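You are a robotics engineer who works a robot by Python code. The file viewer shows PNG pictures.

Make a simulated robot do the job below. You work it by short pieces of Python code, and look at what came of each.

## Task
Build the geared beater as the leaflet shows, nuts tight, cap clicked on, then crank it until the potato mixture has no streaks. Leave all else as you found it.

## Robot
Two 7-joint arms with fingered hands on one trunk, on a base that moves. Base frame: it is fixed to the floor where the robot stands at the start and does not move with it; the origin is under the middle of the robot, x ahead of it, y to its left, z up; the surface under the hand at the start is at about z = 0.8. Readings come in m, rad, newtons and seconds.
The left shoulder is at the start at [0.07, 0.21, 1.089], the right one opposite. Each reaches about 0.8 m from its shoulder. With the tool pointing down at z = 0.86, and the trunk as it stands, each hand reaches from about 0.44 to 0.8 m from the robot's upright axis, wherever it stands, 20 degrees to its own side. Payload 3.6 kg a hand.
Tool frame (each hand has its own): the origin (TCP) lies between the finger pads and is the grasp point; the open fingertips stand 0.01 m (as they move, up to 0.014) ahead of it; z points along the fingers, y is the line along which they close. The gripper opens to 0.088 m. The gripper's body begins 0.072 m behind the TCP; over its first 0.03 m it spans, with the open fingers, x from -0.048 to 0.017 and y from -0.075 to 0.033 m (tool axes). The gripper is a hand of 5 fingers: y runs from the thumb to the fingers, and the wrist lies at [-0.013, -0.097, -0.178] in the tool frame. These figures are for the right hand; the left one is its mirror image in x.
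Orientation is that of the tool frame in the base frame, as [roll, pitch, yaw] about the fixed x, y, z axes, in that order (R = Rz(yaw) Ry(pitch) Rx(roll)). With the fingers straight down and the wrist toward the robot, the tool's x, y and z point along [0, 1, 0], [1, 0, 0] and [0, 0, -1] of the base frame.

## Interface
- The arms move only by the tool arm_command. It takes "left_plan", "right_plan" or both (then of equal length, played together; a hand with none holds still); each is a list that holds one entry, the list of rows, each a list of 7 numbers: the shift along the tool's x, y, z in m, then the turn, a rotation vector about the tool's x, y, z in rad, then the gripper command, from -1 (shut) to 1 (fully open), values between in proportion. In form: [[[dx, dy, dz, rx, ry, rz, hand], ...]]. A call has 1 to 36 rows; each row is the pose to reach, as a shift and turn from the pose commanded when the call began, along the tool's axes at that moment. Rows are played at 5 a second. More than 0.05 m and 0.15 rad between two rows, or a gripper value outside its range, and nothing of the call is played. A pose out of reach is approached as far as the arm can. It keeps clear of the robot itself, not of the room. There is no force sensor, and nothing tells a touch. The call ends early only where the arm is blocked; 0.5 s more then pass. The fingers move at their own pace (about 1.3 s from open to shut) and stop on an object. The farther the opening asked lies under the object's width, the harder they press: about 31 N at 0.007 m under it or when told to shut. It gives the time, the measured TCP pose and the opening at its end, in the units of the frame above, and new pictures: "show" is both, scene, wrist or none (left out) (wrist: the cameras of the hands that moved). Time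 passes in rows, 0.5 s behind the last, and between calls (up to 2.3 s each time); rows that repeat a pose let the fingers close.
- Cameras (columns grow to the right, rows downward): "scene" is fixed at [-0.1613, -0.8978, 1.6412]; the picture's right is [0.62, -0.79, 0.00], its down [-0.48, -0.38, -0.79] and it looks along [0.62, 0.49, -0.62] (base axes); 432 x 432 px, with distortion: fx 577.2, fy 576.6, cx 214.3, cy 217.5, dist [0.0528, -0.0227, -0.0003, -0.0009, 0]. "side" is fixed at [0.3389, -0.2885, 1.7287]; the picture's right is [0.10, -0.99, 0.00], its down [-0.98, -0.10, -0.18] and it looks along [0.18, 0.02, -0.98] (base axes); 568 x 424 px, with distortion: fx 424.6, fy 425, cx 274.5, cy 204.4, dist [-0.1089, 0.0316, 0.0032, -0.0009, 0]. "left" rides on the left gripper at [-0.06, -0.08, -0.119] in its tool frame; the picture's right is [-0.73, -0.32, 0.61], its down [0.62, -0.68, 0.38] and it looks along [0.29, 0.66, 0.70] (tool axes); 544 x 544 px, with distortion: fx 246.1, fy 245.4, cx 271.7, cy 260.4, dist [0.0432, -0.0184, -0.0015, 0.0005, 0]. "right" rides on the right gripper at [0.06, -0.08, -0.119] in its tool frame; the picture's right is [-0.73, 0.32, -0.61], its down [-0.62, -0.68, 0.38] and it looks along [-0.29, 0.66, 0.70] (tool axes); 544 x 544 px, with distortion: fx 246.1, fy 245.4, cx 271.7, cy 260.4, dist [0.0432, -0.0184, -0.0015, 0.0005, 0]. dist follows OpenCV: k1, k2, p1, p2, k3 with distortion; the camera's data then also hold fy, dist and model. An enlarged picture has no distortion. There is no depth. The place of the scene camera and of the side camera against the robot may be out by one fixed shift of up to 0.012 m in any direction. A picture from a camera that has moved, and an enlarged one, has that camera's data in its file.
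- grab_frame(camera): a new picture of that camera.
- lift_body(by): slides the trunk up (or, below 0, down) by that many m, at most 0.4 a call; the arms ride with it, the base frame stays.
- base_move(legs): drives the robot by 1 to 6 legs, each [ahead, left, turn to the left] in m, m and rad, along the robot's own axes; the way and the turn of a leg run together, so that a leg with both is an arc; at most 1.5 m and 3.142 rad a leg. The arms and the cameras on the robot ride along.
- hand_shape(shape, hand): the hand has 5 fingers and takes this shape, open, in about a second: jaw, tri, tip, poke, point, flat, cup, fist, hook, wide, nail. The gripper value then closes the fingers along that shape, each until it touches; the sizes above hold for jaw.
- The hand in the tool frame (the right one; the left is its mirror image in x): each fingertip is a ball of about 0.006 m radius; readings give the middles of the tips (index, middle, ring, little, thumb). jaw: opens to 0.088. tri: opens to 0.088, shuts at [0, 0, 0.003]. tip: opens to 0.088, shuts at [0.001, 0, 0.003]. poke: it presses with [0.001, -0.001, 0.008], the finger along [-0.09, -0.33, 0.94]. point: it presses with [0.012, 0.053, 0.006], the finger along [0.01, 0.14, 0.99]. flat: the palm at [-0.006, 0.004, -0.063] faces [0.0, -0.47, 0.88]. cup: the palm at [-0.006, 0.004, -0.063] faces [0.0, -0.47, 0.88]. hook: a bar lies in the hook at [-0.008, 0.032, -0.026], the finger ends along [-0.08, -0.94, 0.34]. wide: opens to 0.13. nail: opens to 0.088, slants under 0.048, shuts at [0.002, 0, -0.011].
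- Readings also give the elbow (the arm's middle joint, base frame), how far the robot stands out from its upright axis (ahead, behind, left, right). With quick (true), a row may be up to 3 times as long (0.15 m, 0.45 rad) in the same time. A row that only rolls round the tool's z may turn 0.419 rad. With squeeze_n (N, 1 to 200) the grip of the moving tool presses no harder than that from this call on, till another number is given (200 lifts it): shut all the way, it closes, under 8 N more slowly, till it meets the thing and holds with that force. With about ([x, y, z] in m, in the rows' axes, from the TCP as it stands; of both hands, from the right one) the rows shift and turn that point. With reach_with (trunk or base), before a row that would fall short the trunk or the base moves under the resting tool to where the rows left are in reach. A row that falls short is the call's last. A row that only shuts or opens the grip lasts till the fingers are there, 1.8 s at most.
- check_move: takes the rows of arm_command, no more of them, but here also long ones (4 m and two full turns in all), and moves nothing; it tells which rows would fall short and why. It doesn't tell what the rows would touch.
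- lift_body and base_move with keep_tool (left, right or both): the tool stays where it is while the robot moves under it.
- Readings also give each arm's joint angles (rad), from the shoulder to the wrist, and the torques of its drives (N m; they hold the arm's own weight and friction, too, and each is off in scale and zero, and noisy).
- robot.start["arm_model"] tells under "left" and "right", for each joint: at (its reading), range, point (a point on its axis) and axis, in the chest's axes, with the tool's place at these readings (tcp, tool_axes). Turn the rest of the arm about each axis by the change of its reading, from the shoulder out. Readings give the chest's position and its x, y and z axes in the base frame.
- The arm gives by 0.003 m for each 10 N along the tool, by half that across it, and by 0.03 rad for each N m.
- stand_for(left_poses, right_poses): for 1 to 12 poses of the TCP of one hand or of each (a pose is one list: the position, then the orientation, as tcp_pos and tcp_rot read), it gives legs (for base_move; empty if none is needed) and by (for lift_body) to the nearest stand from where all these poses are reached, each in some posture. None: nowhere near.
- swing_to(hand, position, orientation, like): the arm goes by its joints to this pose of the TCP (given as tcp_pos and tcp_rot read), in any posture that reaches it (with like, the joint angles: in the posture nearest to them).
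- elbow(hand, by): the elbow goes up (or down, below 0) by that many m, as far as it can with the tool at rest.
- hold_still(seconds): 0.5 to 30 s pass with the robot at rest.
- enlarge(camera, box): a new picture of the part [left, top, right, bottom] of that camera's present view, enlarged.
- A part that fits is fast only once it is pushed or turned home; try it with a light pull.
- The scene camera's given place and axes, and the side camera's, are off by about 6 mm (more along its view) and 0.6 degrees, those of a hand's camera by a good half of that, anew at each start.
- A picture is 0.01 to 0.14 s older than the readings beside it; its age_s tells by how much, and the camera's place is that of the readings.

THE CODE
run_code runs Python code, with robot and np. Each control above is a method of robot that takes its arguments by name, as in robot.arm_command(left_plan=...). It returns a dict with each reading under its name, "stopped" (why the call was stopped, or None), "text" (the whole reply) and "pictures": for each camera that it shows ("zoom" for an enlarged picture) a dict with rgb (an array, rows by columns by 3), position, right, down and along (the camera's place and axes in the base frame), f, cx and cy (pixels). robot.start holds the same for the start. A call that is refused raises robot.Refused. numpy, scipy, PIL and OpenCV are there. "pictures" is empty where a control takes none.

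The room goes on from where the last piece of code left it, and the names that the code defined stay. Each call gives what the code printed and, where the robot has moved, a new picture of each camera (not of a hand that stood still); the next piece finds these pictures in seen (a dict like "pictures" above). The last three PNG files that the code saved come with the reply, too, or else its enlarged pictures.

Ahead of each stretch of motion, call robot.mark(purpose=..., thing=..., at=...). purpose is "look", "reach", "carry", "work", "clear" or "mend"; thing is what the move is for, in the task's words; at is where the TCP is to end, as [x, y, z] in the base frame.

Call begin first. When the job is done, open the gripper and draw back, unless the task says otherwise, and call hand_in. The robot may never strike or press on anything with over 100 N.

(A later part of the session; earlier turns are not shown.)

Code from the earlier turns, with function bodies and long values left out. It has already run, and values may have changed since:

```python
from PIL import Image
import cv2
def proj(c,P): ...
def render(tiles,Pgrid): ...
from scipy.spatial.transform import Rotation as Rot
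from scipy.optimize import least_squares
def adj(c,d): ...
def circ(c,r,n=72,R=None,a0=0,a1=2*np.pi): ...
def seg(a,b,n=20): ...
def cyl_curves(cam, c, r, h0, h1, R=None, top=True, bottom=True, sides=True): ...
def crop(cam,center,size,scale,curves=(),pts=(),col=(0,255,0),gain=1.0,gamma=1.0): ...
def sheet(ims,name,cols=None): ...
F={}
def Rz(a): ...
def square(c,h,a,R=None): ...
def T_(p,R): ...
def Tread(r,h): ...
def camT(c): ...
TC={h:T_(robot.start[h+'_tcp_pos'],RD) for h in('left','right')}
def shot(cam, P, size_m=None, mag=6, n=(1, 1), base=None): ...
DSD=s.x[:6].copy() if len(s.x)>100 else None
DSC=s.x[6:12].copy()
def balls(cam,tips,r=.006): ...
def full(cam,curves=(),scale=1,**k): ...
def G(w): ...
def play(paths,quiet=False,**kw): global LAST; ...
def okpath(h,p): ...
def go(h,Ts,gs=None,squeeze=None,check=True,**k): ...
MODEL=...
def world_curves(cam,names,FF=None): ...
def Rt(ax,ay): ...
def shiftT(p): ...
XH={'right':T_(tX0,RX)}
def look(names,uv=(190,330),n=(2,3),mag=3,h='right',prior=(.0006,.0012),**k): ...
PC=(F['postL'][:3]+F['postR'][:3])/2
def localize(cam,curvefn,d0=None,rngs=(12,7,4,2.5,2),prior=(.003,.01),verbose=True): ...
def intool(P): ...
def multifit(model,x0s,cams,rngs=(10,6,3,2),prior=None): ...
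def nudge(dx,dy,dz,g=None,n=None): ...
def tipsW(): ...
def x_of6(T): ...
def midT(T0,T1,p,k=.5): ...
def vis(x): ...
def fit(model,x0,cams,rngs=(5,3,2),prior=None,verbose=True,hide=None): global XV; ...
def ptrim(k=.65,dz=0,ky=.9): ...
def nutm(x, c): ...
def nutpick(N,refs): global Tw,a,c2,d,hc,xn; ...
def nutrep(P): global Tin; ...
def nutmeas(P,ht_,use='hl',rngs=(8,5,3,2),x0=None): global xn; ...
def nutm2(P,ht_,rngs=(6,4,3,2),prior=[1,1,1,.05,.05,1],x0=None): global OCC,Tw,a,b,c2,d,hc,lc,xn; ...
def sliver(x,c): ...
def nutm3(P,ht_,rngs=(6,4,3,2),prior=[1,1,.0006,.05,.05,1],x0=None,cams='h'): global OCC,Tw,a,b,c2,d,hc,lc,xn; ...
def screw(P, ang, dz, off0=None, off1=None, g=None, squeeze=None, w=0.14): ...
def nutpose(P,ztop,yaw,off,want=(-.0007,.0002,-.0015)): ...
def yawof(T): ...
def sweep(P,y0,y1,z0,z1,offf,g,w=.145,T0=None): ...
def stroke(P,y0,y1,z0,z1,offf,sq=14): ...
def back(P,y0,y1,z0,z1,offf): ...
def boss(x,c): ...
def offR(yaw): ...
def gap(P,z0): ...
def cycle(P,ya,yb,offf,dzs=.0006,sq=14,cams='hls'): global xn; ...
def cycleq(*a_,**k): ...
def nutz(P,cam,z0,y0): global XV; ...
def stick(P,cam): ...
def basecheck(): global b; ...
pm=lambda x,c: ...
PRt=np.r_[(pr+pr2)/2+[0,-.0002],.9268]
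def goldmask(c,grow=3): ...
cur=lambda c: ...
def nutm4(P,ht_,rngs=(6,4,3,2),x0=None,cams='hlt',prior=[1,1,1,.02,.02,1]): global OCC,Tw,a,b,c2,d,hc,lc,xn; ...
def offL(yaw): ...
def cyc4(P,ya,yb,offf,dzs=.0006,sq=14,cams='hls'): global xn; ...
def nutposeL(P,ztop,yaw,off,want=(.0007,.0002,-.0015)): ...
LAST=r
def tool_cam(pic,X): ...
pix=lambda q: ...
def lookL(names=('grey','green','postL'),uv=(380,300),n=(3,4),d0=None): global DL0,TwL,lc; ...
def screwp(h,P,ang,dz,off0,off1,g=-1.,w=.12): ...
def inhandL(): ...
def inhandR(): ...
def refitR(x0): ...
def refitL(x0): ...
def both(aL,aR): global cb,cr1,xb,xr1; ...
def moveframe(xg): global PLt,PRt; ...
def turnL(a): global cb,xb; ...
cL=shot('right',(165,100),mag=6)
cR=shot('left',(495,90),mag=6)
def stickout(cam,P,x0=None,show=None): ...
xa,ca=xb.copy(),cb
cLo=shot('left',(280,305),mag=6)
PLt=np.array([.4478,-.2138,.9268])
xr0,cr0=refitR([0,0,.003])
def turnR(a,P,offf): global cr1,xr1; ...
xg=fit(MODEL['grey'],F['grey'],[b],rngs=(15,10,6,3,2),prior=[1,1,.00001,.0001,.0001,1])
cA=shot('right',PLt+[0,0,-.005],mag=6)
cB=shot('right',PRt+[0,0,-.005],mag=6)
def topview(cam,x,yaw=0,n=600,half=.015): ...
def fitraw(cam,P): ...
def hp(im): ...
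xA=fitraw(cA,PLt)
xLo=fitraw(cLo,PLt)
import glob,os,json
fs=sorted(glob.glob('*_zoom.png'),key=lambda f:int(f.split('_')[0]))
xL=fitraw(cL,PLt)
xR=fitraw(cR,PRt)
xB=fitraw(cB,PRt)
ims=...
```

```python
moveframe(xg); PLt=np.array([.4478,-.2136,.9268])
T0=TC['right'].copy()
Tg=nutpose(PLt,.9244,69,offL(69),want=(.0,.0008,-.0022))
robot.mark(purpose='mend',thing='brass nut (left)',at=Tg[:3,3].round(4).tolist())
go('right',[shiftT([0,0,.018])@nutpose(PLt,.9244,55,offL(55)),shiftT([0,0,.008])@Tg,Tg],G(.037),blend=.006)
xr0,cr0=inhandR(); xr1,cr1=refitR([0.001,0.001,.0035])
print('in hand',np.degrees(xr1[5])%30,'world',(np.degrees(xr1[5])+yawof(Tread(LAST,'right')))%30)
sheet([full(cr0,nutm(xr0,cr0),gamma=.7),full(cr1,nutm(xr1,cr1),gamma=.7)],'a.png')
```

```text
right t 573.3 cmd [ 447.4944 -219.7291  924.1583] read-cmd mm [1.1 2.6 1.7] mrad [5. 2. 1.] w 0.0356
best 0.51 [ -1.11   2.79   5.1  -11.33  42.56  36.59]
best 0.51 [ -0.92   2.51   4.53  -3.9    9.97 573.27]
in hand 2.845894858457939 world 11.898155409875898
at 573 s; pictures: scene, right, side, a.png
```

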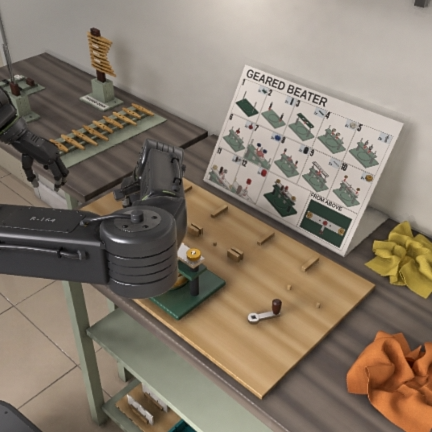

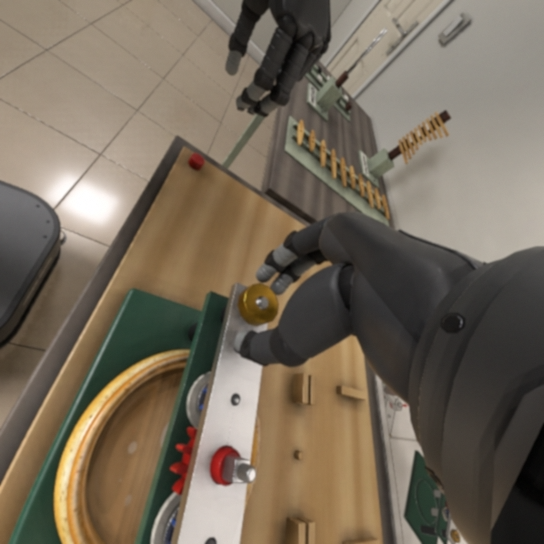

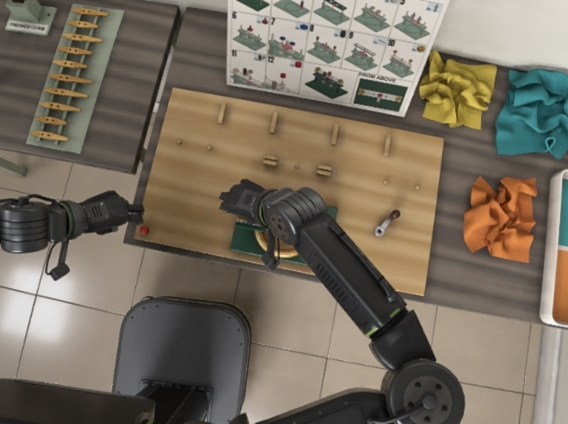

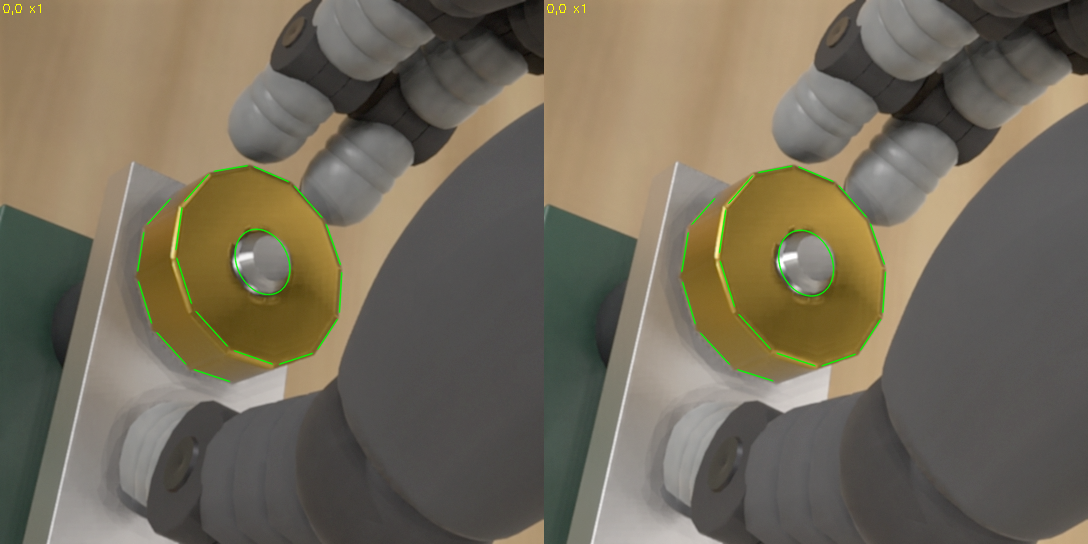

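```python
Tn=shiftT([-.0018,-.0009,.0014])@TC['right']
play({'right':[(Tn,G(.037))]})
xr0,cr0=inhandR()
robot.mark(purpose='work',thing='brass nut (left)',at=Tn[:3,3].round(4).tolist())
play({'right':[(Tn,-1.)]},squeeze_n=35)
def turnR(a,P,offf,w=.04):
    global xr1,cr1
    y=yawof(TC['right']); o=offf(y); p=screwp('right',P,a,0,o,o,w=w); assert okpath('right',p); play({'right':p})
    xr1,cr1=refitR([xr1[0],xr1[1],.003])
    print(LAST['right_joint torques'],LAST['right_fingertips'])
    print('in hand',np.degrees(xr1[5])%30,'world',(np.degrees(xr1[5])+yawof(Tread(LAST,'right')))%30,'hand yaw',yawof(TC['right']))
    sheet([full(cr1,nutm(xr1,cr1),gamma=.7),topview(cr1,xr1,yawof(Tread(LAST,'right')),n=544,half=.008)],'a.png')
xr1=np.array([.001,0,.003])
turnR(-22,PLt,offL)
```

```text
right t 574.0 cmd [ 445.6944 -220.6291  925.5583] read-cmd mm [0.1 2.9 3. ] mrad [4. 2. 1.] w 0.0356
best 0.53 [  0.05   1.38   3.26 -10.63  46.58  40.67]
right t 575.8 cmd [ 445.6944 -220.6291  925.5583] read-cmd mm [-0.2  3.4  2.8] mrad [5. 2. 1.] w 0.0161
right t 578.6 cmd [ 445.2294 -219.7275  925.5583] read-cmd mm [1.5 2.2 2.8] mrad [ 7. -1.  8.] w 0.0132
best 0.46 [  -0.66    0.88    2.5     3.67  -12.09 -117.66]
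[6.79, -0.4, 3.97, 0.49, 0.26, -0.88, 0.22] [[0.007, 0.015, 0.003], [-0.007, 0.0138, 0.0034], [-0.0206, -0.0029, -0.0546], [-0.0307, -0.005, -0.0583], [-0.0048, -0.0138, 0.0005]]
in hand 23.258487560529886 world 10.7097808606812 hand yaw 47.00000000000002
at 579 s; pictures: scene, right, side, a.png
```

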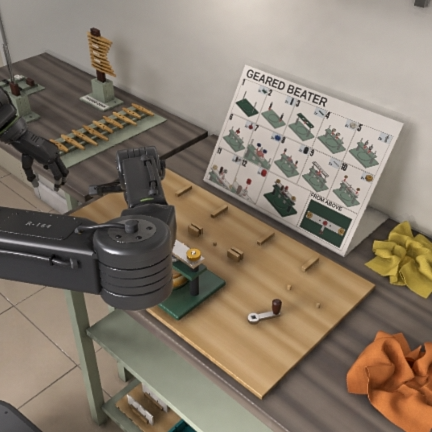

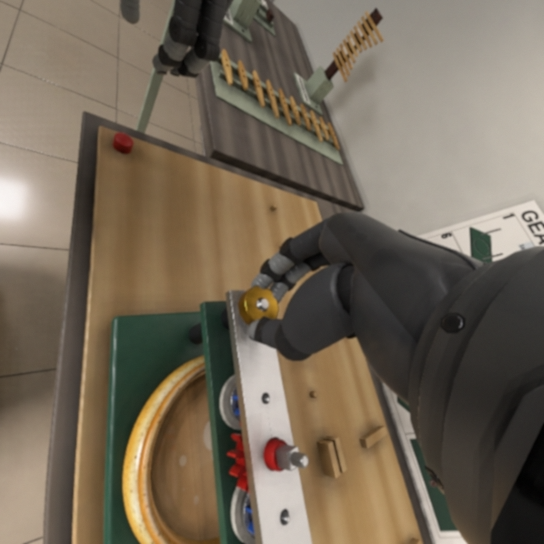

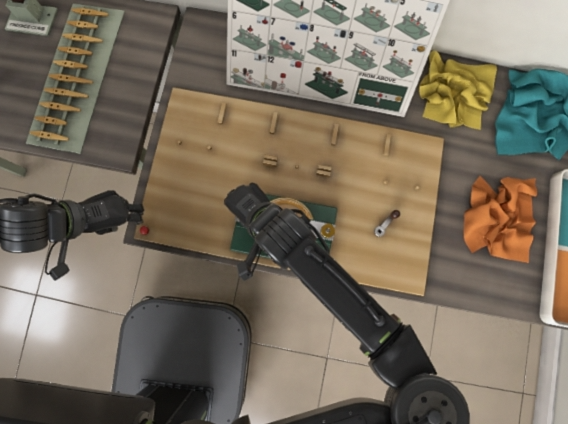

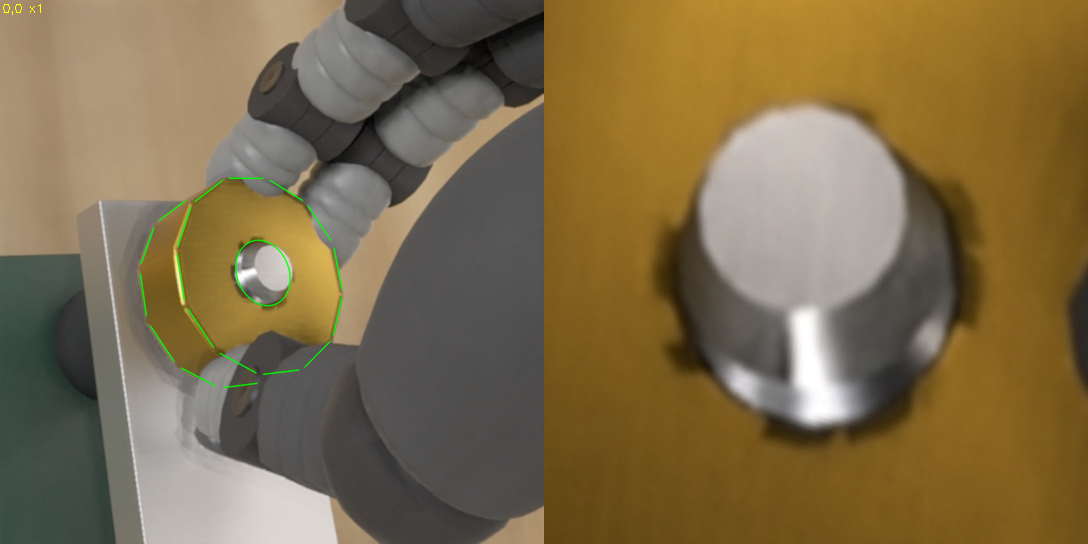

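```python
robot.mark(purpose='clear',thing='brass nut (left)',at=TC['right'][:3,3].round(4).tolist())
play({'right':[(TC['right'].copy(),G(.037))]})
xr1,cr1=refitR([0,0,.003]); print('world',(np.degrees(xr1[5])+yawof(Tread(LAST,'right')))%30)
print(F['crank'],F['cap'])
cG=shot('right',(283,455),mag=6)
b=adj(shot('side',F['crank'][:3]+[.015,-.01,0],mag=6),DSD); a=adj(shot('scene',F['crank'][:3]+[.015,-.01,.01],mag=6),DSC)
sheet([full(cG,gamma=.8),full(b,MODEL['crank'](F['crank'],b),gamma=.8),full(a,MODEL['crank'](F['crank'],a),1.25,gamma=.8)],'a.png')
```

```text
right t 580.2 cmd [ 445.2294 -219.7275  925.5583] read-cmd mm [-1.7  1.2  2.2] mrad [ 7.  3. -0.] w 0.0387
best 0.53 [  1.87   0.64   3.37   5.51 -30.22 384.27]
world 9.01027450932304
[ 0.4569 -0.501   0.8146  0.0107  0.0043 -0.6175  0.0452  0.8461  0.0045  0.0088  0.8421] [0.4044 0.0073 0.8182 0.0088]
at 580 s; pictures: scene, right, side, a.png
```

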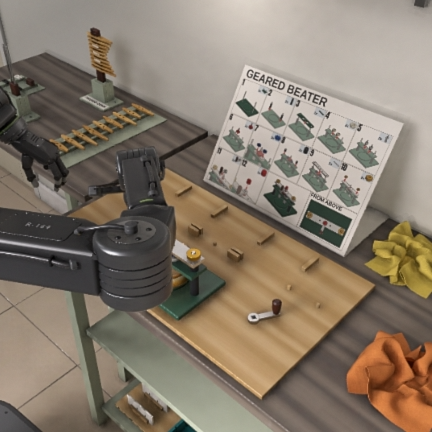

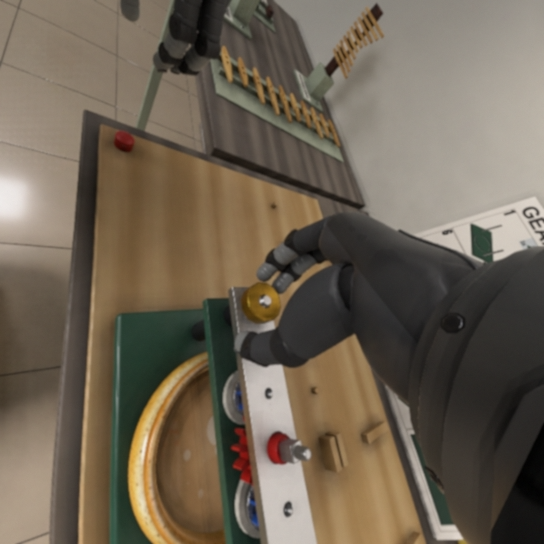

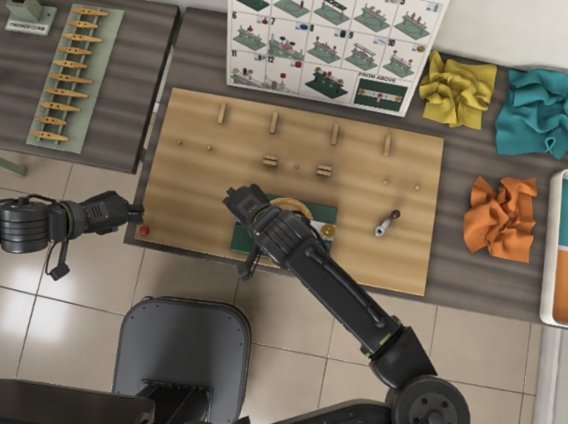

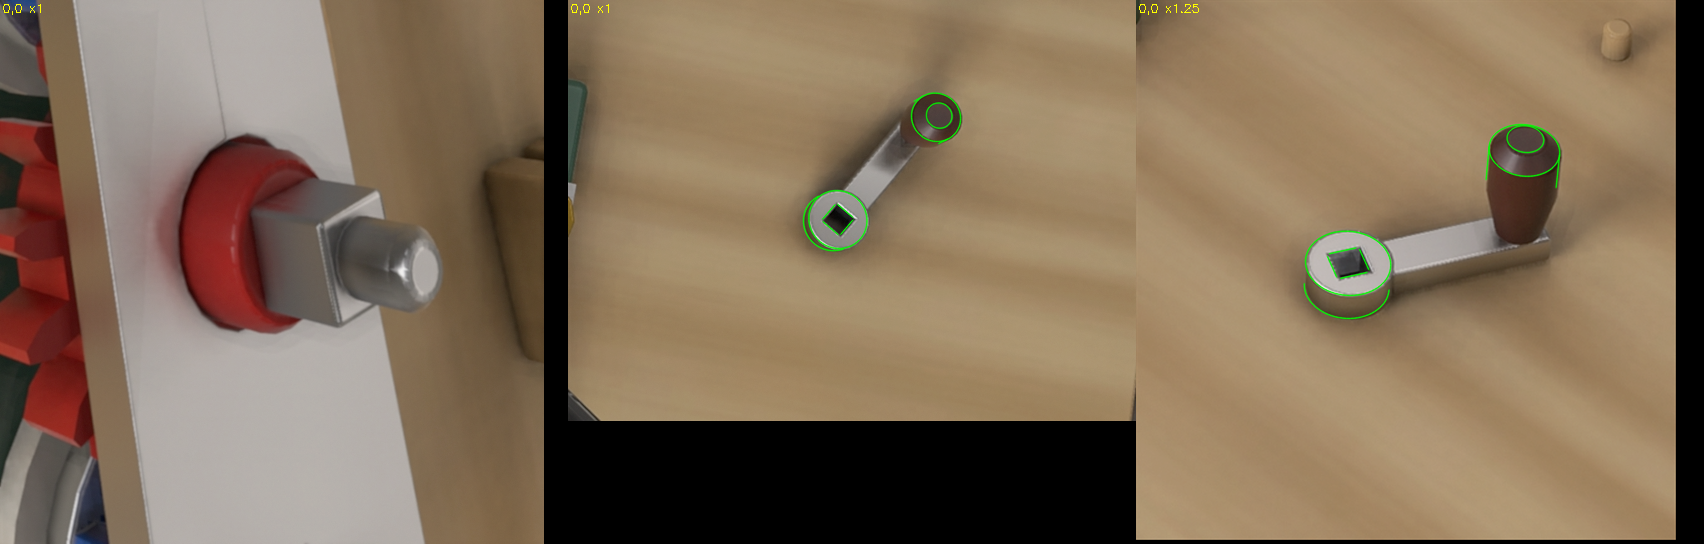

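```python
RN=['grey','green','nutR','cap']; OCC=[]
F['nutR'][2]=.9244; F['nutR'][5]=np.radians(27.3); F['nutL'][:2]=PLt[:2]; F['nutL'][5]=np.radians(9)
c2,d,Tw=look(['grey','green','nutL'],uv=(240,400),n=(3,3),mag=5,prior=(.0008,.001))
cGw=adj(cG,d)
T0=TC['right'].copy()
offC=np.array([.0015,.0045,-.003])
Ph=F['crank'][:3].copy()
Tg=nutpose(Ph,Ph[2],69.6,offC,want=(-.0003,.0003,.0012))
Th=shiftT([0,0,.02])@Tg
robot.mark(purpose='reach',thing='crank',at=Tg[:3,3].round(4).tolist())
go('right',[shiftT([0,0,.035])@T0,midT(T0,Tg,[.445,-.29,.985],.4),midT(T0,Tg,[.452,-.47,.97],.9),shiftT([0,0,.06])@Tg,Th],[G(.037),G(.034),G(.032),G(.032),G(.032)],blend=.035)
OCC=[]
c2,d,Tw=look(['crank','green','grey'],uv=(230,250),n=(4,4),mag=5,prior=(.0015,.0015))
print(intool(Ph))
sheet([full(c2,world_curves(c2,['crank','green','grey']),.5,gamma=.8),crop(c2,Ph,500,2,world_curves(c2,['crank']),gamma=.8)],'a.png')
```

```text
loc [ 0.68  0.31 -0.68 -0.63  0.47  1.43] med 0.59 n 394
toolW [ 445.8845 -215.7287  922.5632] -cmd [ 0.66  4.   -3.  ] mrad [6.  3.8 1.3]
right t 583.1 cmd [ 454.9957 -505.6676  838.7524] read-cmd mm [-0.1  3.9  1.7] mrad [ 4. -0. -2.] w 0.034
loc [-0.01  0.99  0.2  -2.9   3.19 -3.69] med 0.45 n 418
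toolW [ 456.4983 -499.0939  835.7574] -cmd [ 1.5   6.57 -3.  ] mrad [ 0.8  2.9 -5.2]
[-1.092  -1.6338 21.2023]
at 583 s; pictures: scene, right, side
```

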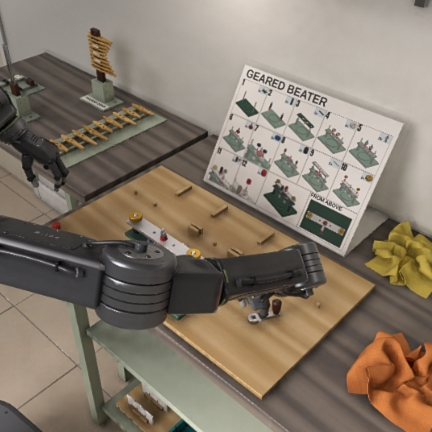

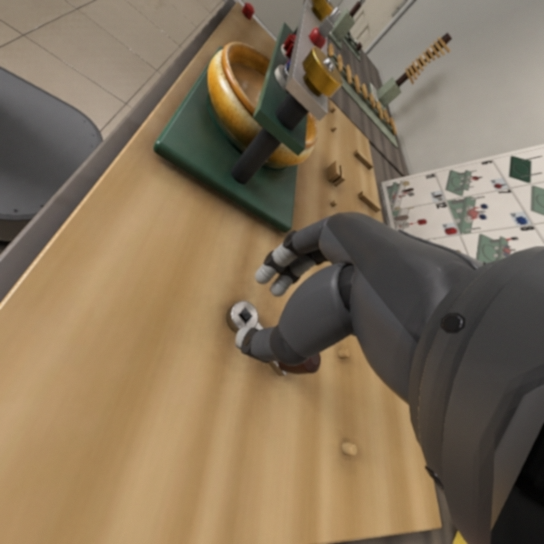

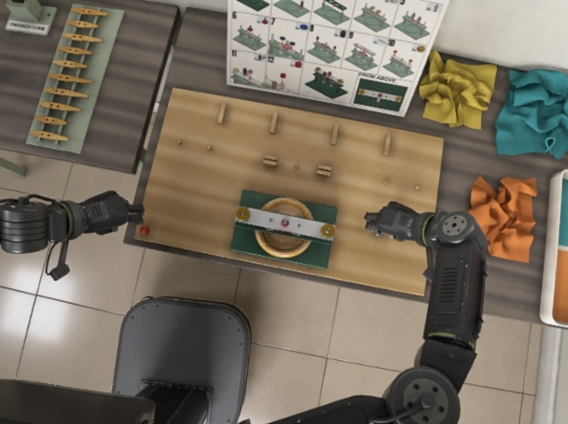

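```python
a=adj(shot('scene',Ph+[.015,-.01,.025],mag=6),DSC)
im1=crop(c2,Ph,400,1.4,world_curves(c2,['crank']),gamma=.8); im2=full(a,MODEL['crank'](F['crank'],a)+balls(a,tipsW()),1.3,gamma=.7)
b=adj(shot('side',PC,n=(2,2)),DSD)
xg=fit(MODEL['grey'],F['grey'],[b],rngs=(6,3,2),prior=[1,1,.00001,.0001,.0001,1]); print((xg-F['grey'])*1000); moveframe(xg)
for n_,P_ in(('nutL',PLt),('nutR',PRt)):
    F[n_]=fit(nutm,F[n_],[b],rngs=(4,3,2),prior=[1,1,.00001,.0001,.0001,.03])
a2=adj(shot('scene',[.4405,-.295,.92],mag=6),DSC)
cam=shot('left',(300,150),mag=6,n=(2,4))
best=None
for dd in ([0,0,0],[.002,0,0],[0,0,-.002],[-.002,0,0]):
    lc,dl=localize(cam,lambda c:world_curves(c,['grey','green','nutL','nutR']),np.r_[np.array([.001,-.001,-.003])+dd,-.007,.004,.007],rngs=(20,12,6,3,2),prior=(.002,.004)); print(np.round(dl*1000,1))
sheet([im1,im2,crop(lc,[.4405,-.26,.91],560,1,world_curves(lc,['grey','green','nutL','nutR']),gamma=.7),crop(a2,[.4405,-.295,.92],280,2,world_curves(a2,['grey']),gamma=.8)],'a.png',2)
```

```text
fit [ 440.57 -295.15  910.61   -1.      5.92  -94.03] med|r| 0.43 n 415
[-0.0193 -0.0049  0.0002  0.0011 -0.0018 -1.138 ]
fit [ 447.84 -213.82  924.4     0.     -0.    156.72] med|r| 0.57 n 156
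fit [ 433.27 -377.68  924.4    -0.      0.    479.12] med|r| 0.57 n 155
loc [-2.75  3.2   2.47  1.76  1.38  0.81] med 0.6 n 794
[-1.8  2.2 -0.5 -5.2  5.4  7.8]
loc [-4.49  2.65  1.89  1.31  0.34  0.65] med 0.6 n 797
[-1.5  1.6 -1.1 -5.7  4.3  7.6]
loc [-2.52  2.65  3.66  1.07 -0.59  0.46] med 0.6 n 798
[-1.5  1.6 -1.3 -5.9  3.4  7.5]
loc [-0.82  3.35  2.49  1.77  1.    0.66] med 0.6 n 798
[-1.8  2.4 -0.5 -5.2  5.   7.7]
at 583 s; pictures: a.png
```

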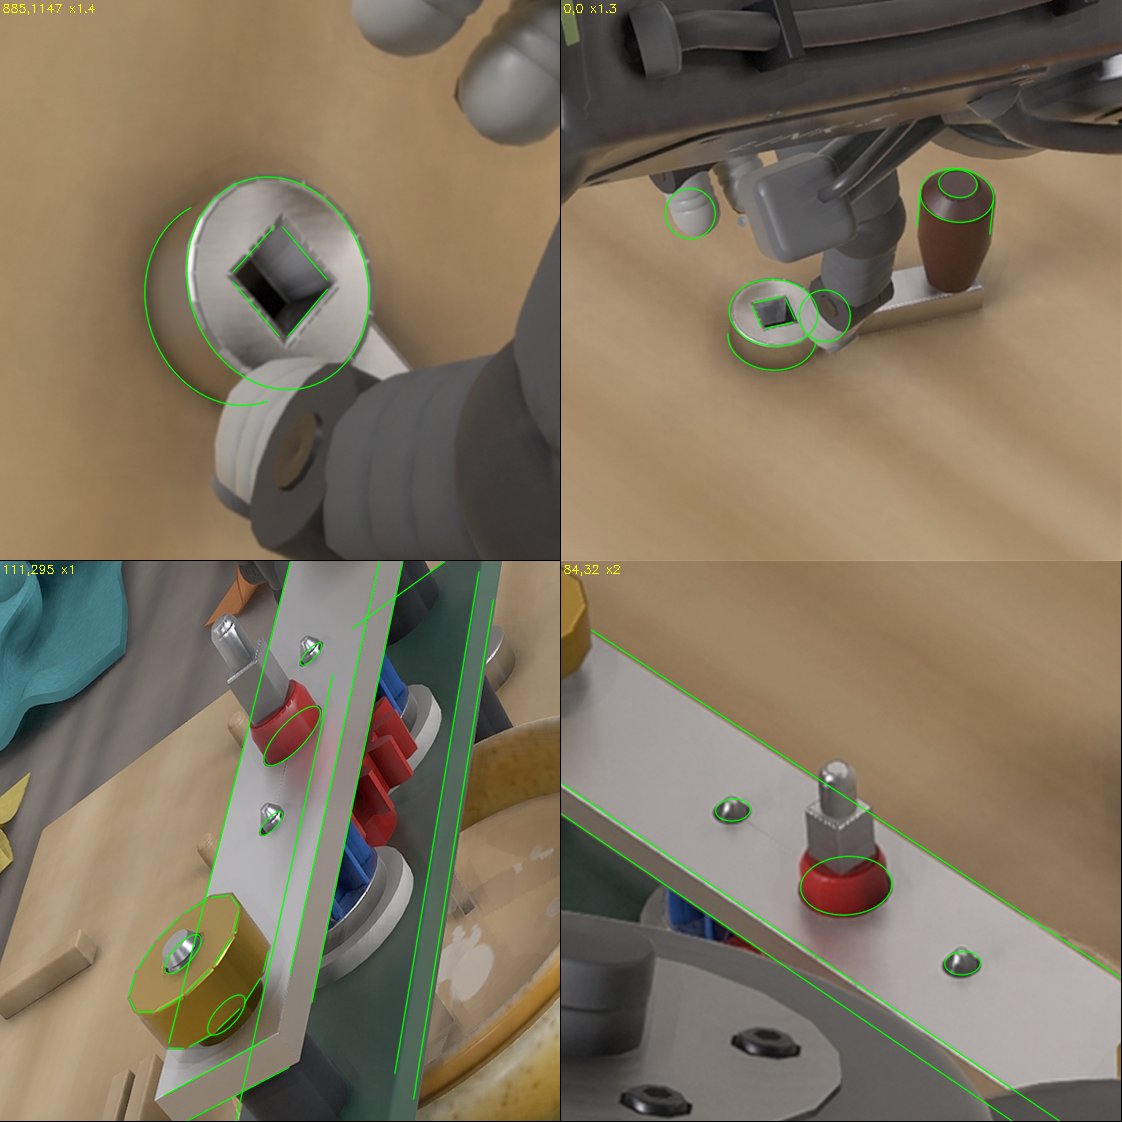

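```python
LW0=camT(lc); LN=['grey','green','nutL','nutR']
def shaftm(x,c): # x,y,yaw,ztop of square,zbottom,half,pin r,pin top
    xv=vis(x); o=np.r_[x[:2],0]; dv=c['position']-np.r_[xv[:2],xv[3]]; av=np.arctan2(dv[1],dv[0]); steep=dv[2]>3*np.hypot(*dv[:2])
    R=Rz(x[2]); V=[o+R@[x[5]*sx,x[5]*sy,0] for sx,sy in((1,1),(-1,1),(-1,-1),(1,-1))]; out=[]
    Z=lambda z:np.array([0,0,z])
    face=[np.cos(xv[2]+np.pi/2*(k+1)-av)>.05 for k in range(4)]
    for k in range(4):
        p,q=V[k],V[(k+1)%4]
        if steep or face[k]: out.append(seg(p+.1*(q-p)+Z(x[3]),q-.1*(q-p)+Z(x[3]),8))
        if not steep and face[k]: out.append(seg(p+.15*(q-p)+Z(x[4]),q-.15*(q-p)+Z(x[4]),6))
        if not steep and (face[k] or face[k-1]): out.append(seg(p+Z(x[4]+.002),p+Z(x[3]-.001),8))
    if not steep: out+=cyl_curves(c,o,x[6],x[3]+.002,x[7]-.0025,top=False,bottom=False)
    out.append(circ(o+Z(x[7]),.0013,20))
    return out
x0=[.4406,-.2953,-.12,.928,.918,.004,.0027,.936]
xs=multifit(shaftm,[np.array(x0)+[0,0,dy,0,0,0,0,dz] for dy in(-.08,0,.08) for dz in(-.001,.001)],[b,a2,lc,cGw],rngs=(8,5,3,2))
print(np.degrees(xs[2]))
for c in (b,a2,lc,cGw): fit(shaftm,xs,[c],rngs=(3,2),prior=[.0005,.0005,1,.0001,.0001,.0001,.0001,.0002])
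Q=np.r_[xs[:2],.926]
sheet([crop(b,Q,96,5,shaftm(xs,b),gamma=.8),crop(a2,Q,96,5,shaftm(xs,a2),gamma=.8),crop(lc,Q,192,2.5,shaftm(xs,lc),gamma=.8),crop(cGw,Q,320,1.5,shaftm(xs,cGw),gamma=.8)],'a.png')
```

```text
best 0.67 [ 440.27 -295.19  -77.29  928.04  918.23    3.85    2.99  936.29]
-4.428394586215931
fit [ 440.37 -295.29  -67.01  928.04  918.23    3.99    2.99  936.29] med|r| 0.24 n 52
fit [ 439.54 -295.75 -109.47  927.97  918.26    3.84    2.98  936.29] med|r| 0.13 n 111
fit [ 440.34 -295.21  -52.75  928.08  918.21    3.89    3.05  936.22] med|r| 0.19 n 111
fit [ 440.26 -295.19  -72.36  927.99  918.26    3.84    2.98  936.36] med|r| 0.16 n 102
at 583 s; pictures: a.png
```

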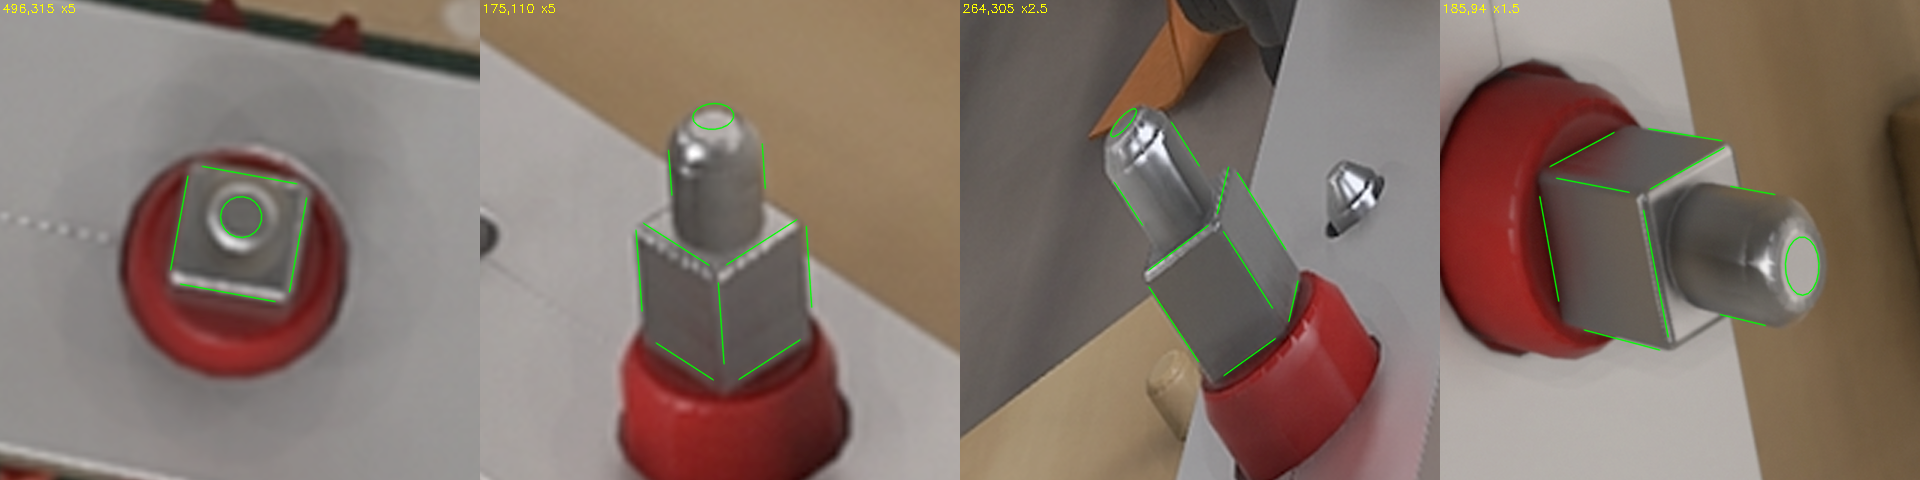

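```python
SH=xs.copy(); PS=np.r_[SH[:2],SH[3]]; F['shaft']=SH; MODEL['shaft']=shaftm
nudge(0,-.0015,-.0196,n=6)
c2,d,Tw=look(['crank','green','grey'],uv=(230,250),n=(4,4),mag=5,prior=(.001,.001))
print(intool(Ph),LAST['right_joint torques'])
a=adj(shot('scene',Ph+[.015,-.01,.02],mag=6),DSC)
sheet([crop(c2,Ph,540,1,world_curves(c2,['crank']),gamma=.8),full(a,MODEL['crank'](F['crank'],a)+balls(a,tipsW()),1.25,gamma=.7)],'a.png')
```

```text
right t 584.5 cmd [ 454.9957 -507.1676  819.1524] read-cmd mm [-0.3  2.1  2.3] mrad [ 2.  0. -2.] w 0.034
loc [ 0.22  1.1  -0.2   3.12  2.17 -1.83] med 0.47 n 324
toolW [ 456.5495 -501.3603  816.7917] -cmd [ 1.55  5.81 -2.36] mrad [ 5.   2.6 -3.4]
[-0.1901  0.4542  2.2403] [7.96, 1.22, 4.69, -1.24, 0.41, -0.01, 0.02]
at 584 s; pictures: scene, right, side, a.png
```

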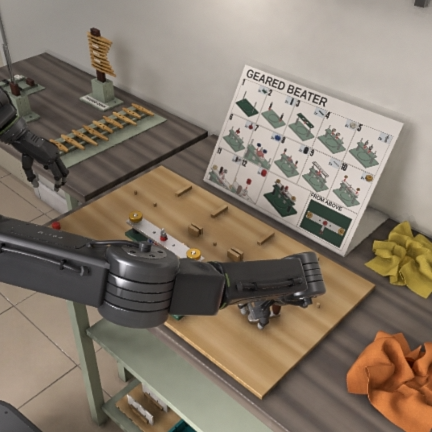

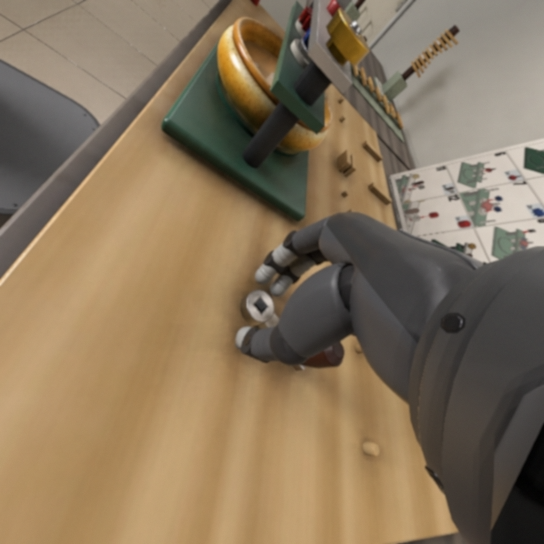

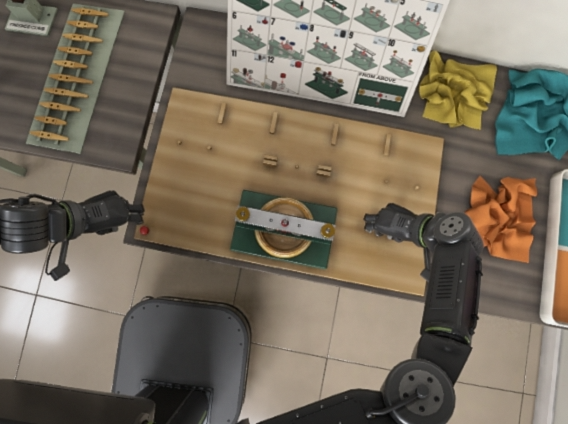

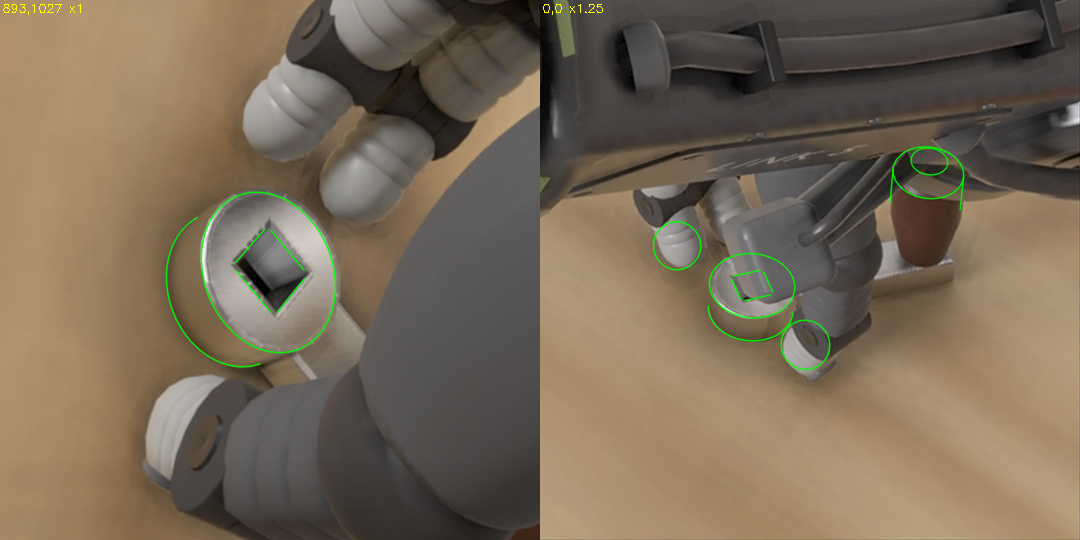

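```python
Tn=shiftT([0,0,-.0013])@TC['right']
play({'right':[(Tn,G(.028))]},quiet=True)
play({'right':[(Tn,-1.)]*2},squeeze_n=10)
robot.mark(purpose='carry',thing='crank',at=[.438,-.300,.929])
play({'right':[(shiftT([0,0,z])@Tn,-1.) for z in(.003,.009,.017,.022)]})
def crankm(x,c): # hub top centre, tilt, arm yaw
    R=Rt(x[3],x[4])@Rz(x[5]); o=x[:3]; xv=vis(x); Rv=Rt(xv[3],xv[4])@Rz(xv[5]); dv=Rv.T@(c['position']-xv[:3]); av=np.arctan2(dv[1],dv[0]); out=[]
    out+=[circ(o,.0107,48,R,.6,2*np.pi-.6)]+square(o,.0043,0,R)
    if dv[2]<3*np.hypot(*dv[:2]):
        an=av+np.linspace(-1.35,1.35,30); an=an[np.cos(an)<.8]
        if len(an)>4:
            for g_ in np.split(an,np.where(np.diff(an)>.15)[0]+1):
                if len(g_)>3: out.append(o+np.stack([.0107*np.cos(g_),.0107*np.sin(g_),0*g_-.0086],1)@R.T)
    k=o+R@[.0452,0,0]
    out+=[circ(k+R[:,2]*.0315,.0045,24,R)]+cyl_curves(c,k,.0088,.0155,.0275,R=R,bottom=False)
    return out
c2,d,Tw=look(['green','grey'],uv=(230,250),n=(4,4),mag=5,prior=(.001,.001)); hc=dict(c2,hand=True)
a=adj(shot('scene',Ph+[.015,-.01,.035],mag=6),DSC); b=adj(shot('side',Ph+[.015,-.01,.035],mag=6),DSD)
xc=fit(crankm,np.r_[(Tw@[0,0,.001,1])[:3],0,0,-.6175],[hc,a],rngs=(8,5,3,2),prior=[.002,.002,.002,.1,.1,.1]); print(intool(xc),np.degrees(xc[3:]))
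sheet([crop(hc,xc[:3],540,1,crankm(xc,hc),gamma=.8),full(a,crankm(xc,a),1.25,gamma=.7),full(b,crankm(xc,b),gamma=.7)],'a.png')
```

```text
right t 586.4 cmd [ 454.9957 -507.1676  817.8524] read-cmd mm [0.  1.7 1. ] mrad [ 2.  0. -2.] w 0.0208
right t 587.6 cmd [ 454.9957 -507.1676  839.8524] read-cmd mm [0.8 1.6 0.5] mrad [ 2.  0. -4.] w 0.0207
loc [ 2.15  7.05 -3.05  0.47  0.12  0.1 ] med 0.61 n 209
toolW [ 459.7328 -496.0815  832.8655] -cmd [ 4.74 11.09 -6.99] mrad [ 2.3  0.5 -3.4]
fit [ 455.72 -499.57  836.93  364.05   13.7  -286.06] med|r| 0.38 n 194
[ 2.5308 -4.665  -4.0665] [ 20.8584   0.7847 -16.3899]
at 588 s; pictures: scene, right, side, a.png
```

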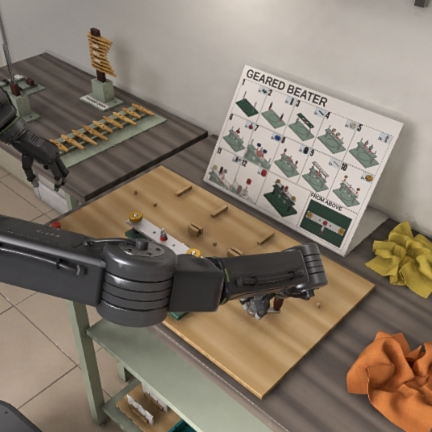

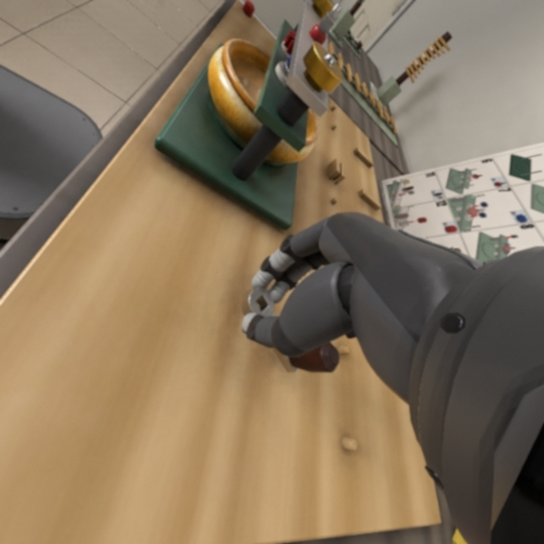

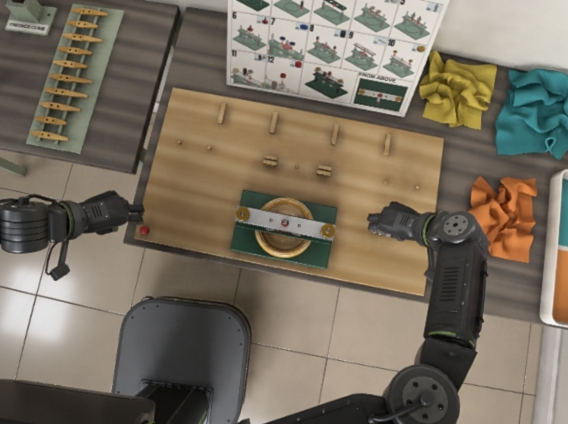

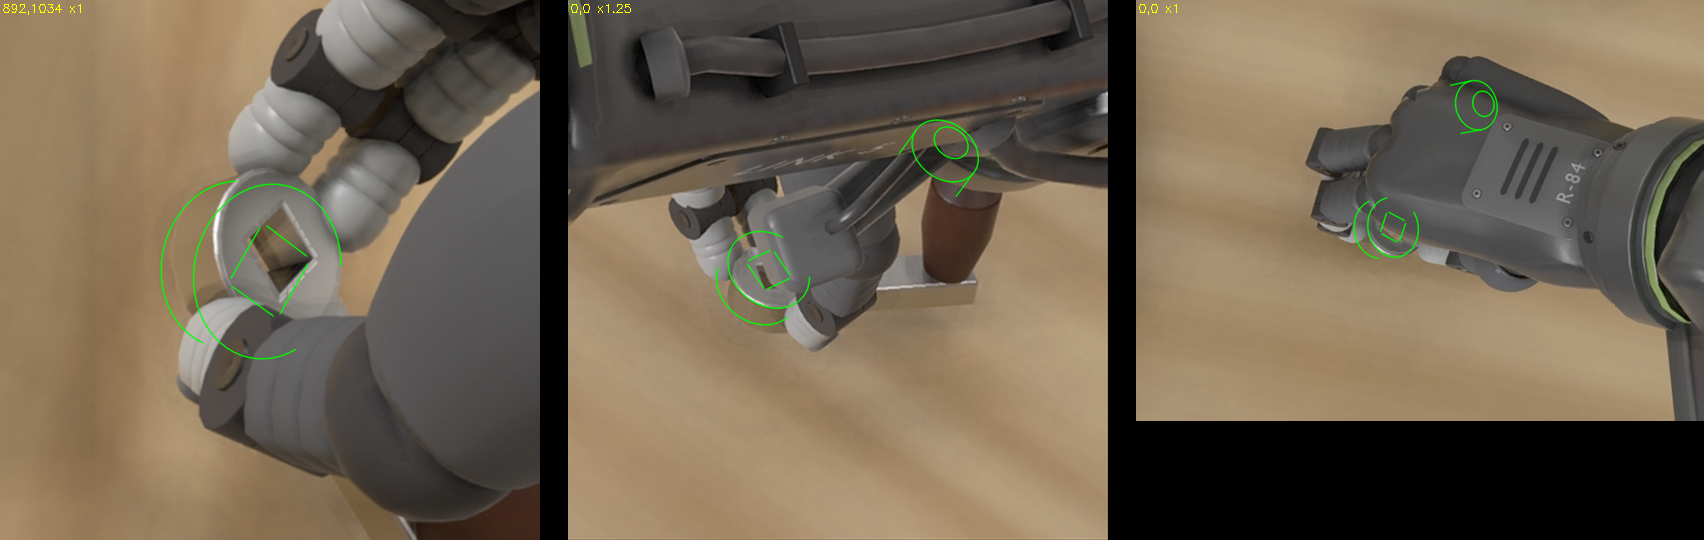

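```python
def handcam(uv=(285,335),n=(2,2),off=None,h='right'):
    cam=shot(h,uv,mag=5,n=n); Tw_=shiftT([.0016,.0037,-.0045] if off is None else off)@Tread(LAST,h); return tool_cam(cam,Tw_@XH[h]),Tw_
hc,Tw=handcam(); hc['hand']=True
def tiltx(o,yaw,droop):
    R=Rz(yaw)@Rot.from_rotvec([0,droop,0]).as_matrix(); return x_of6(T_(np.array(o),R))
xc=multifit(crankm,[tiltx((Tw@[dx,0,.001,1])[:3],-.6175,dr) for dr in(.1,.2,.3,.4) for dx in(0,-.0015)],[hc,a],rngs=(8,5,3,2),prior=[.002,.002,.002,.1,.1,.1]); print(intool(xc),np.degrees(xc[3:]))
Rc=Rt(xc[3],xc[4])@Rz(xc[5]); print('arm dir',Rc[:,0],'far end bottom',xc[:3]+Rc@[.053,0,-.0086])
sheet([full(hc,crankm(xc,hc),.6,gamma=.8),full(a,crankm(xc,a),1.4,gamma=.7)],'a.png')
```

```text
best 0.28 [ 463.34 -495.7   826.36   84.68   12.38 -791.67]
[-3.3834  7.8779  9.5455] [  4.8516   0.7091 -45.3596]
arm dir [ 0.7022 -0.7086 -0.0689] far end bottom [ 0.5004 -0.5325  0.8141]
at 588 s; pictures: a.png
```

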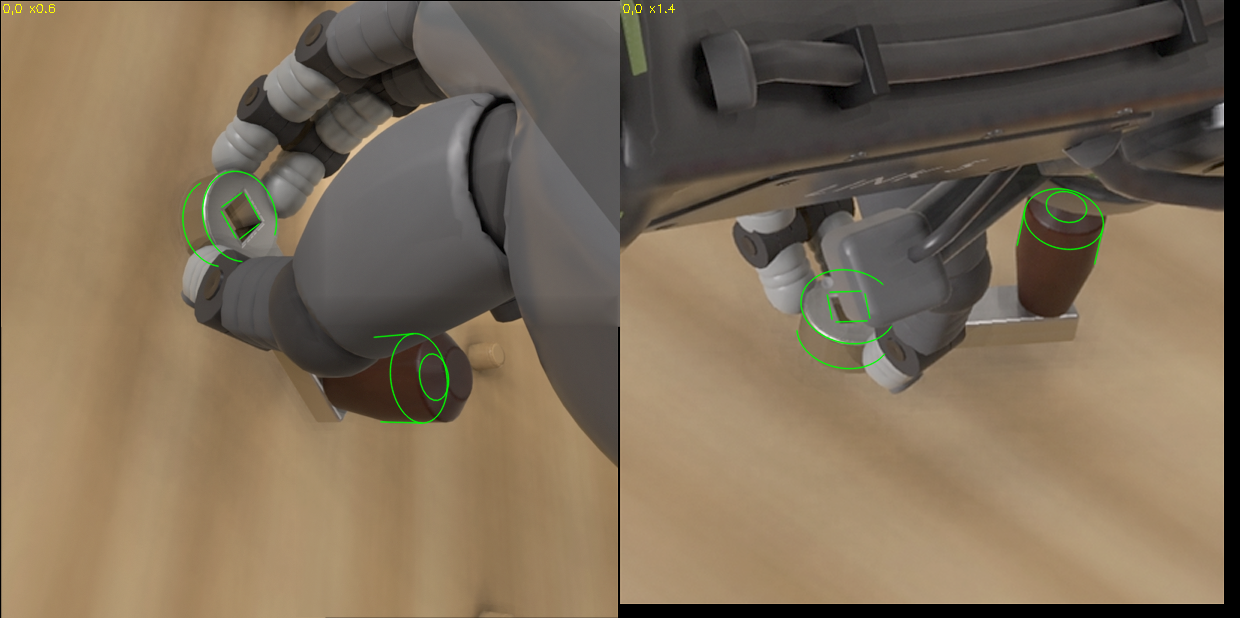

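```python
def cpt(x,p): return x[:3]+Rt(x[3],x[4])@Rz(x[5])@np.array(p)
obs=[(hc,[.0452,0,.0315],np.array([456,381])/.6),(hc,[0,0,0],np.array([242,216])/.6),(a,[.0452,0,-.001],np.array([427,303])/1.4),(a,[.0452,0,.0275],np.array([445,218])/1.4),(a,[0,0,0],np.array([230,303])/1.4)]
s=least_squares(lambda x:np.r_[np.concatenate([proj(c,cpt(x,p))-q for c,p,q in obs]),(x[:3]-(Tw@[0,0,.001,1])[:3])/.0003],tiltx((Tw@[0,0,.001,1])[:3],-.6175,.2),x_scale=1e-3); print(s.x*1000,s.fun.round(1))
xc=fit(crankm,s.x,[hc,a],rngs=(4,3,2),prior=[.0005,.0005,.0005,.03,.03,.03]); print(intool(xc),np.degrees(xc[3:]))
Rc=Rt(xc[3],xc[4])@Rz(xc[5]); print('arm dir',Rc[:,0],'side',Rc[:,1],'far end bottom',xc[:3]+Rc@[.053,0,-.0086])
sheet([full(hc,crankm(xc,hc),.7,gamma=.8),full(a,crankm(xc,a),1.6,gamma=.7)],'a.png')
```

```text
[ 457.3969 -500.1422  835.3337    4.5722  100.8526 -808.0311] [-1.2  1.9 -2.6  0.4  2.1  0.3  1.1 -7.5  0.4  0.1 -0.   5.9  1.4]
fit [ 457.48 -500.01  835.55   65.47   77.02 -733.52] med|r| 0.39 n 264
[0.5886 1.7969 0.3499] [  3.751    4.4131 -42.0277]
arm dir [ 0.7389 -0.6662 -0.1009] side [ 0.6694  0.7429 -0.0029] far end bottom [ 0.496  -0.5348  0.8217]
at 588 s; pictures: a.png
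```

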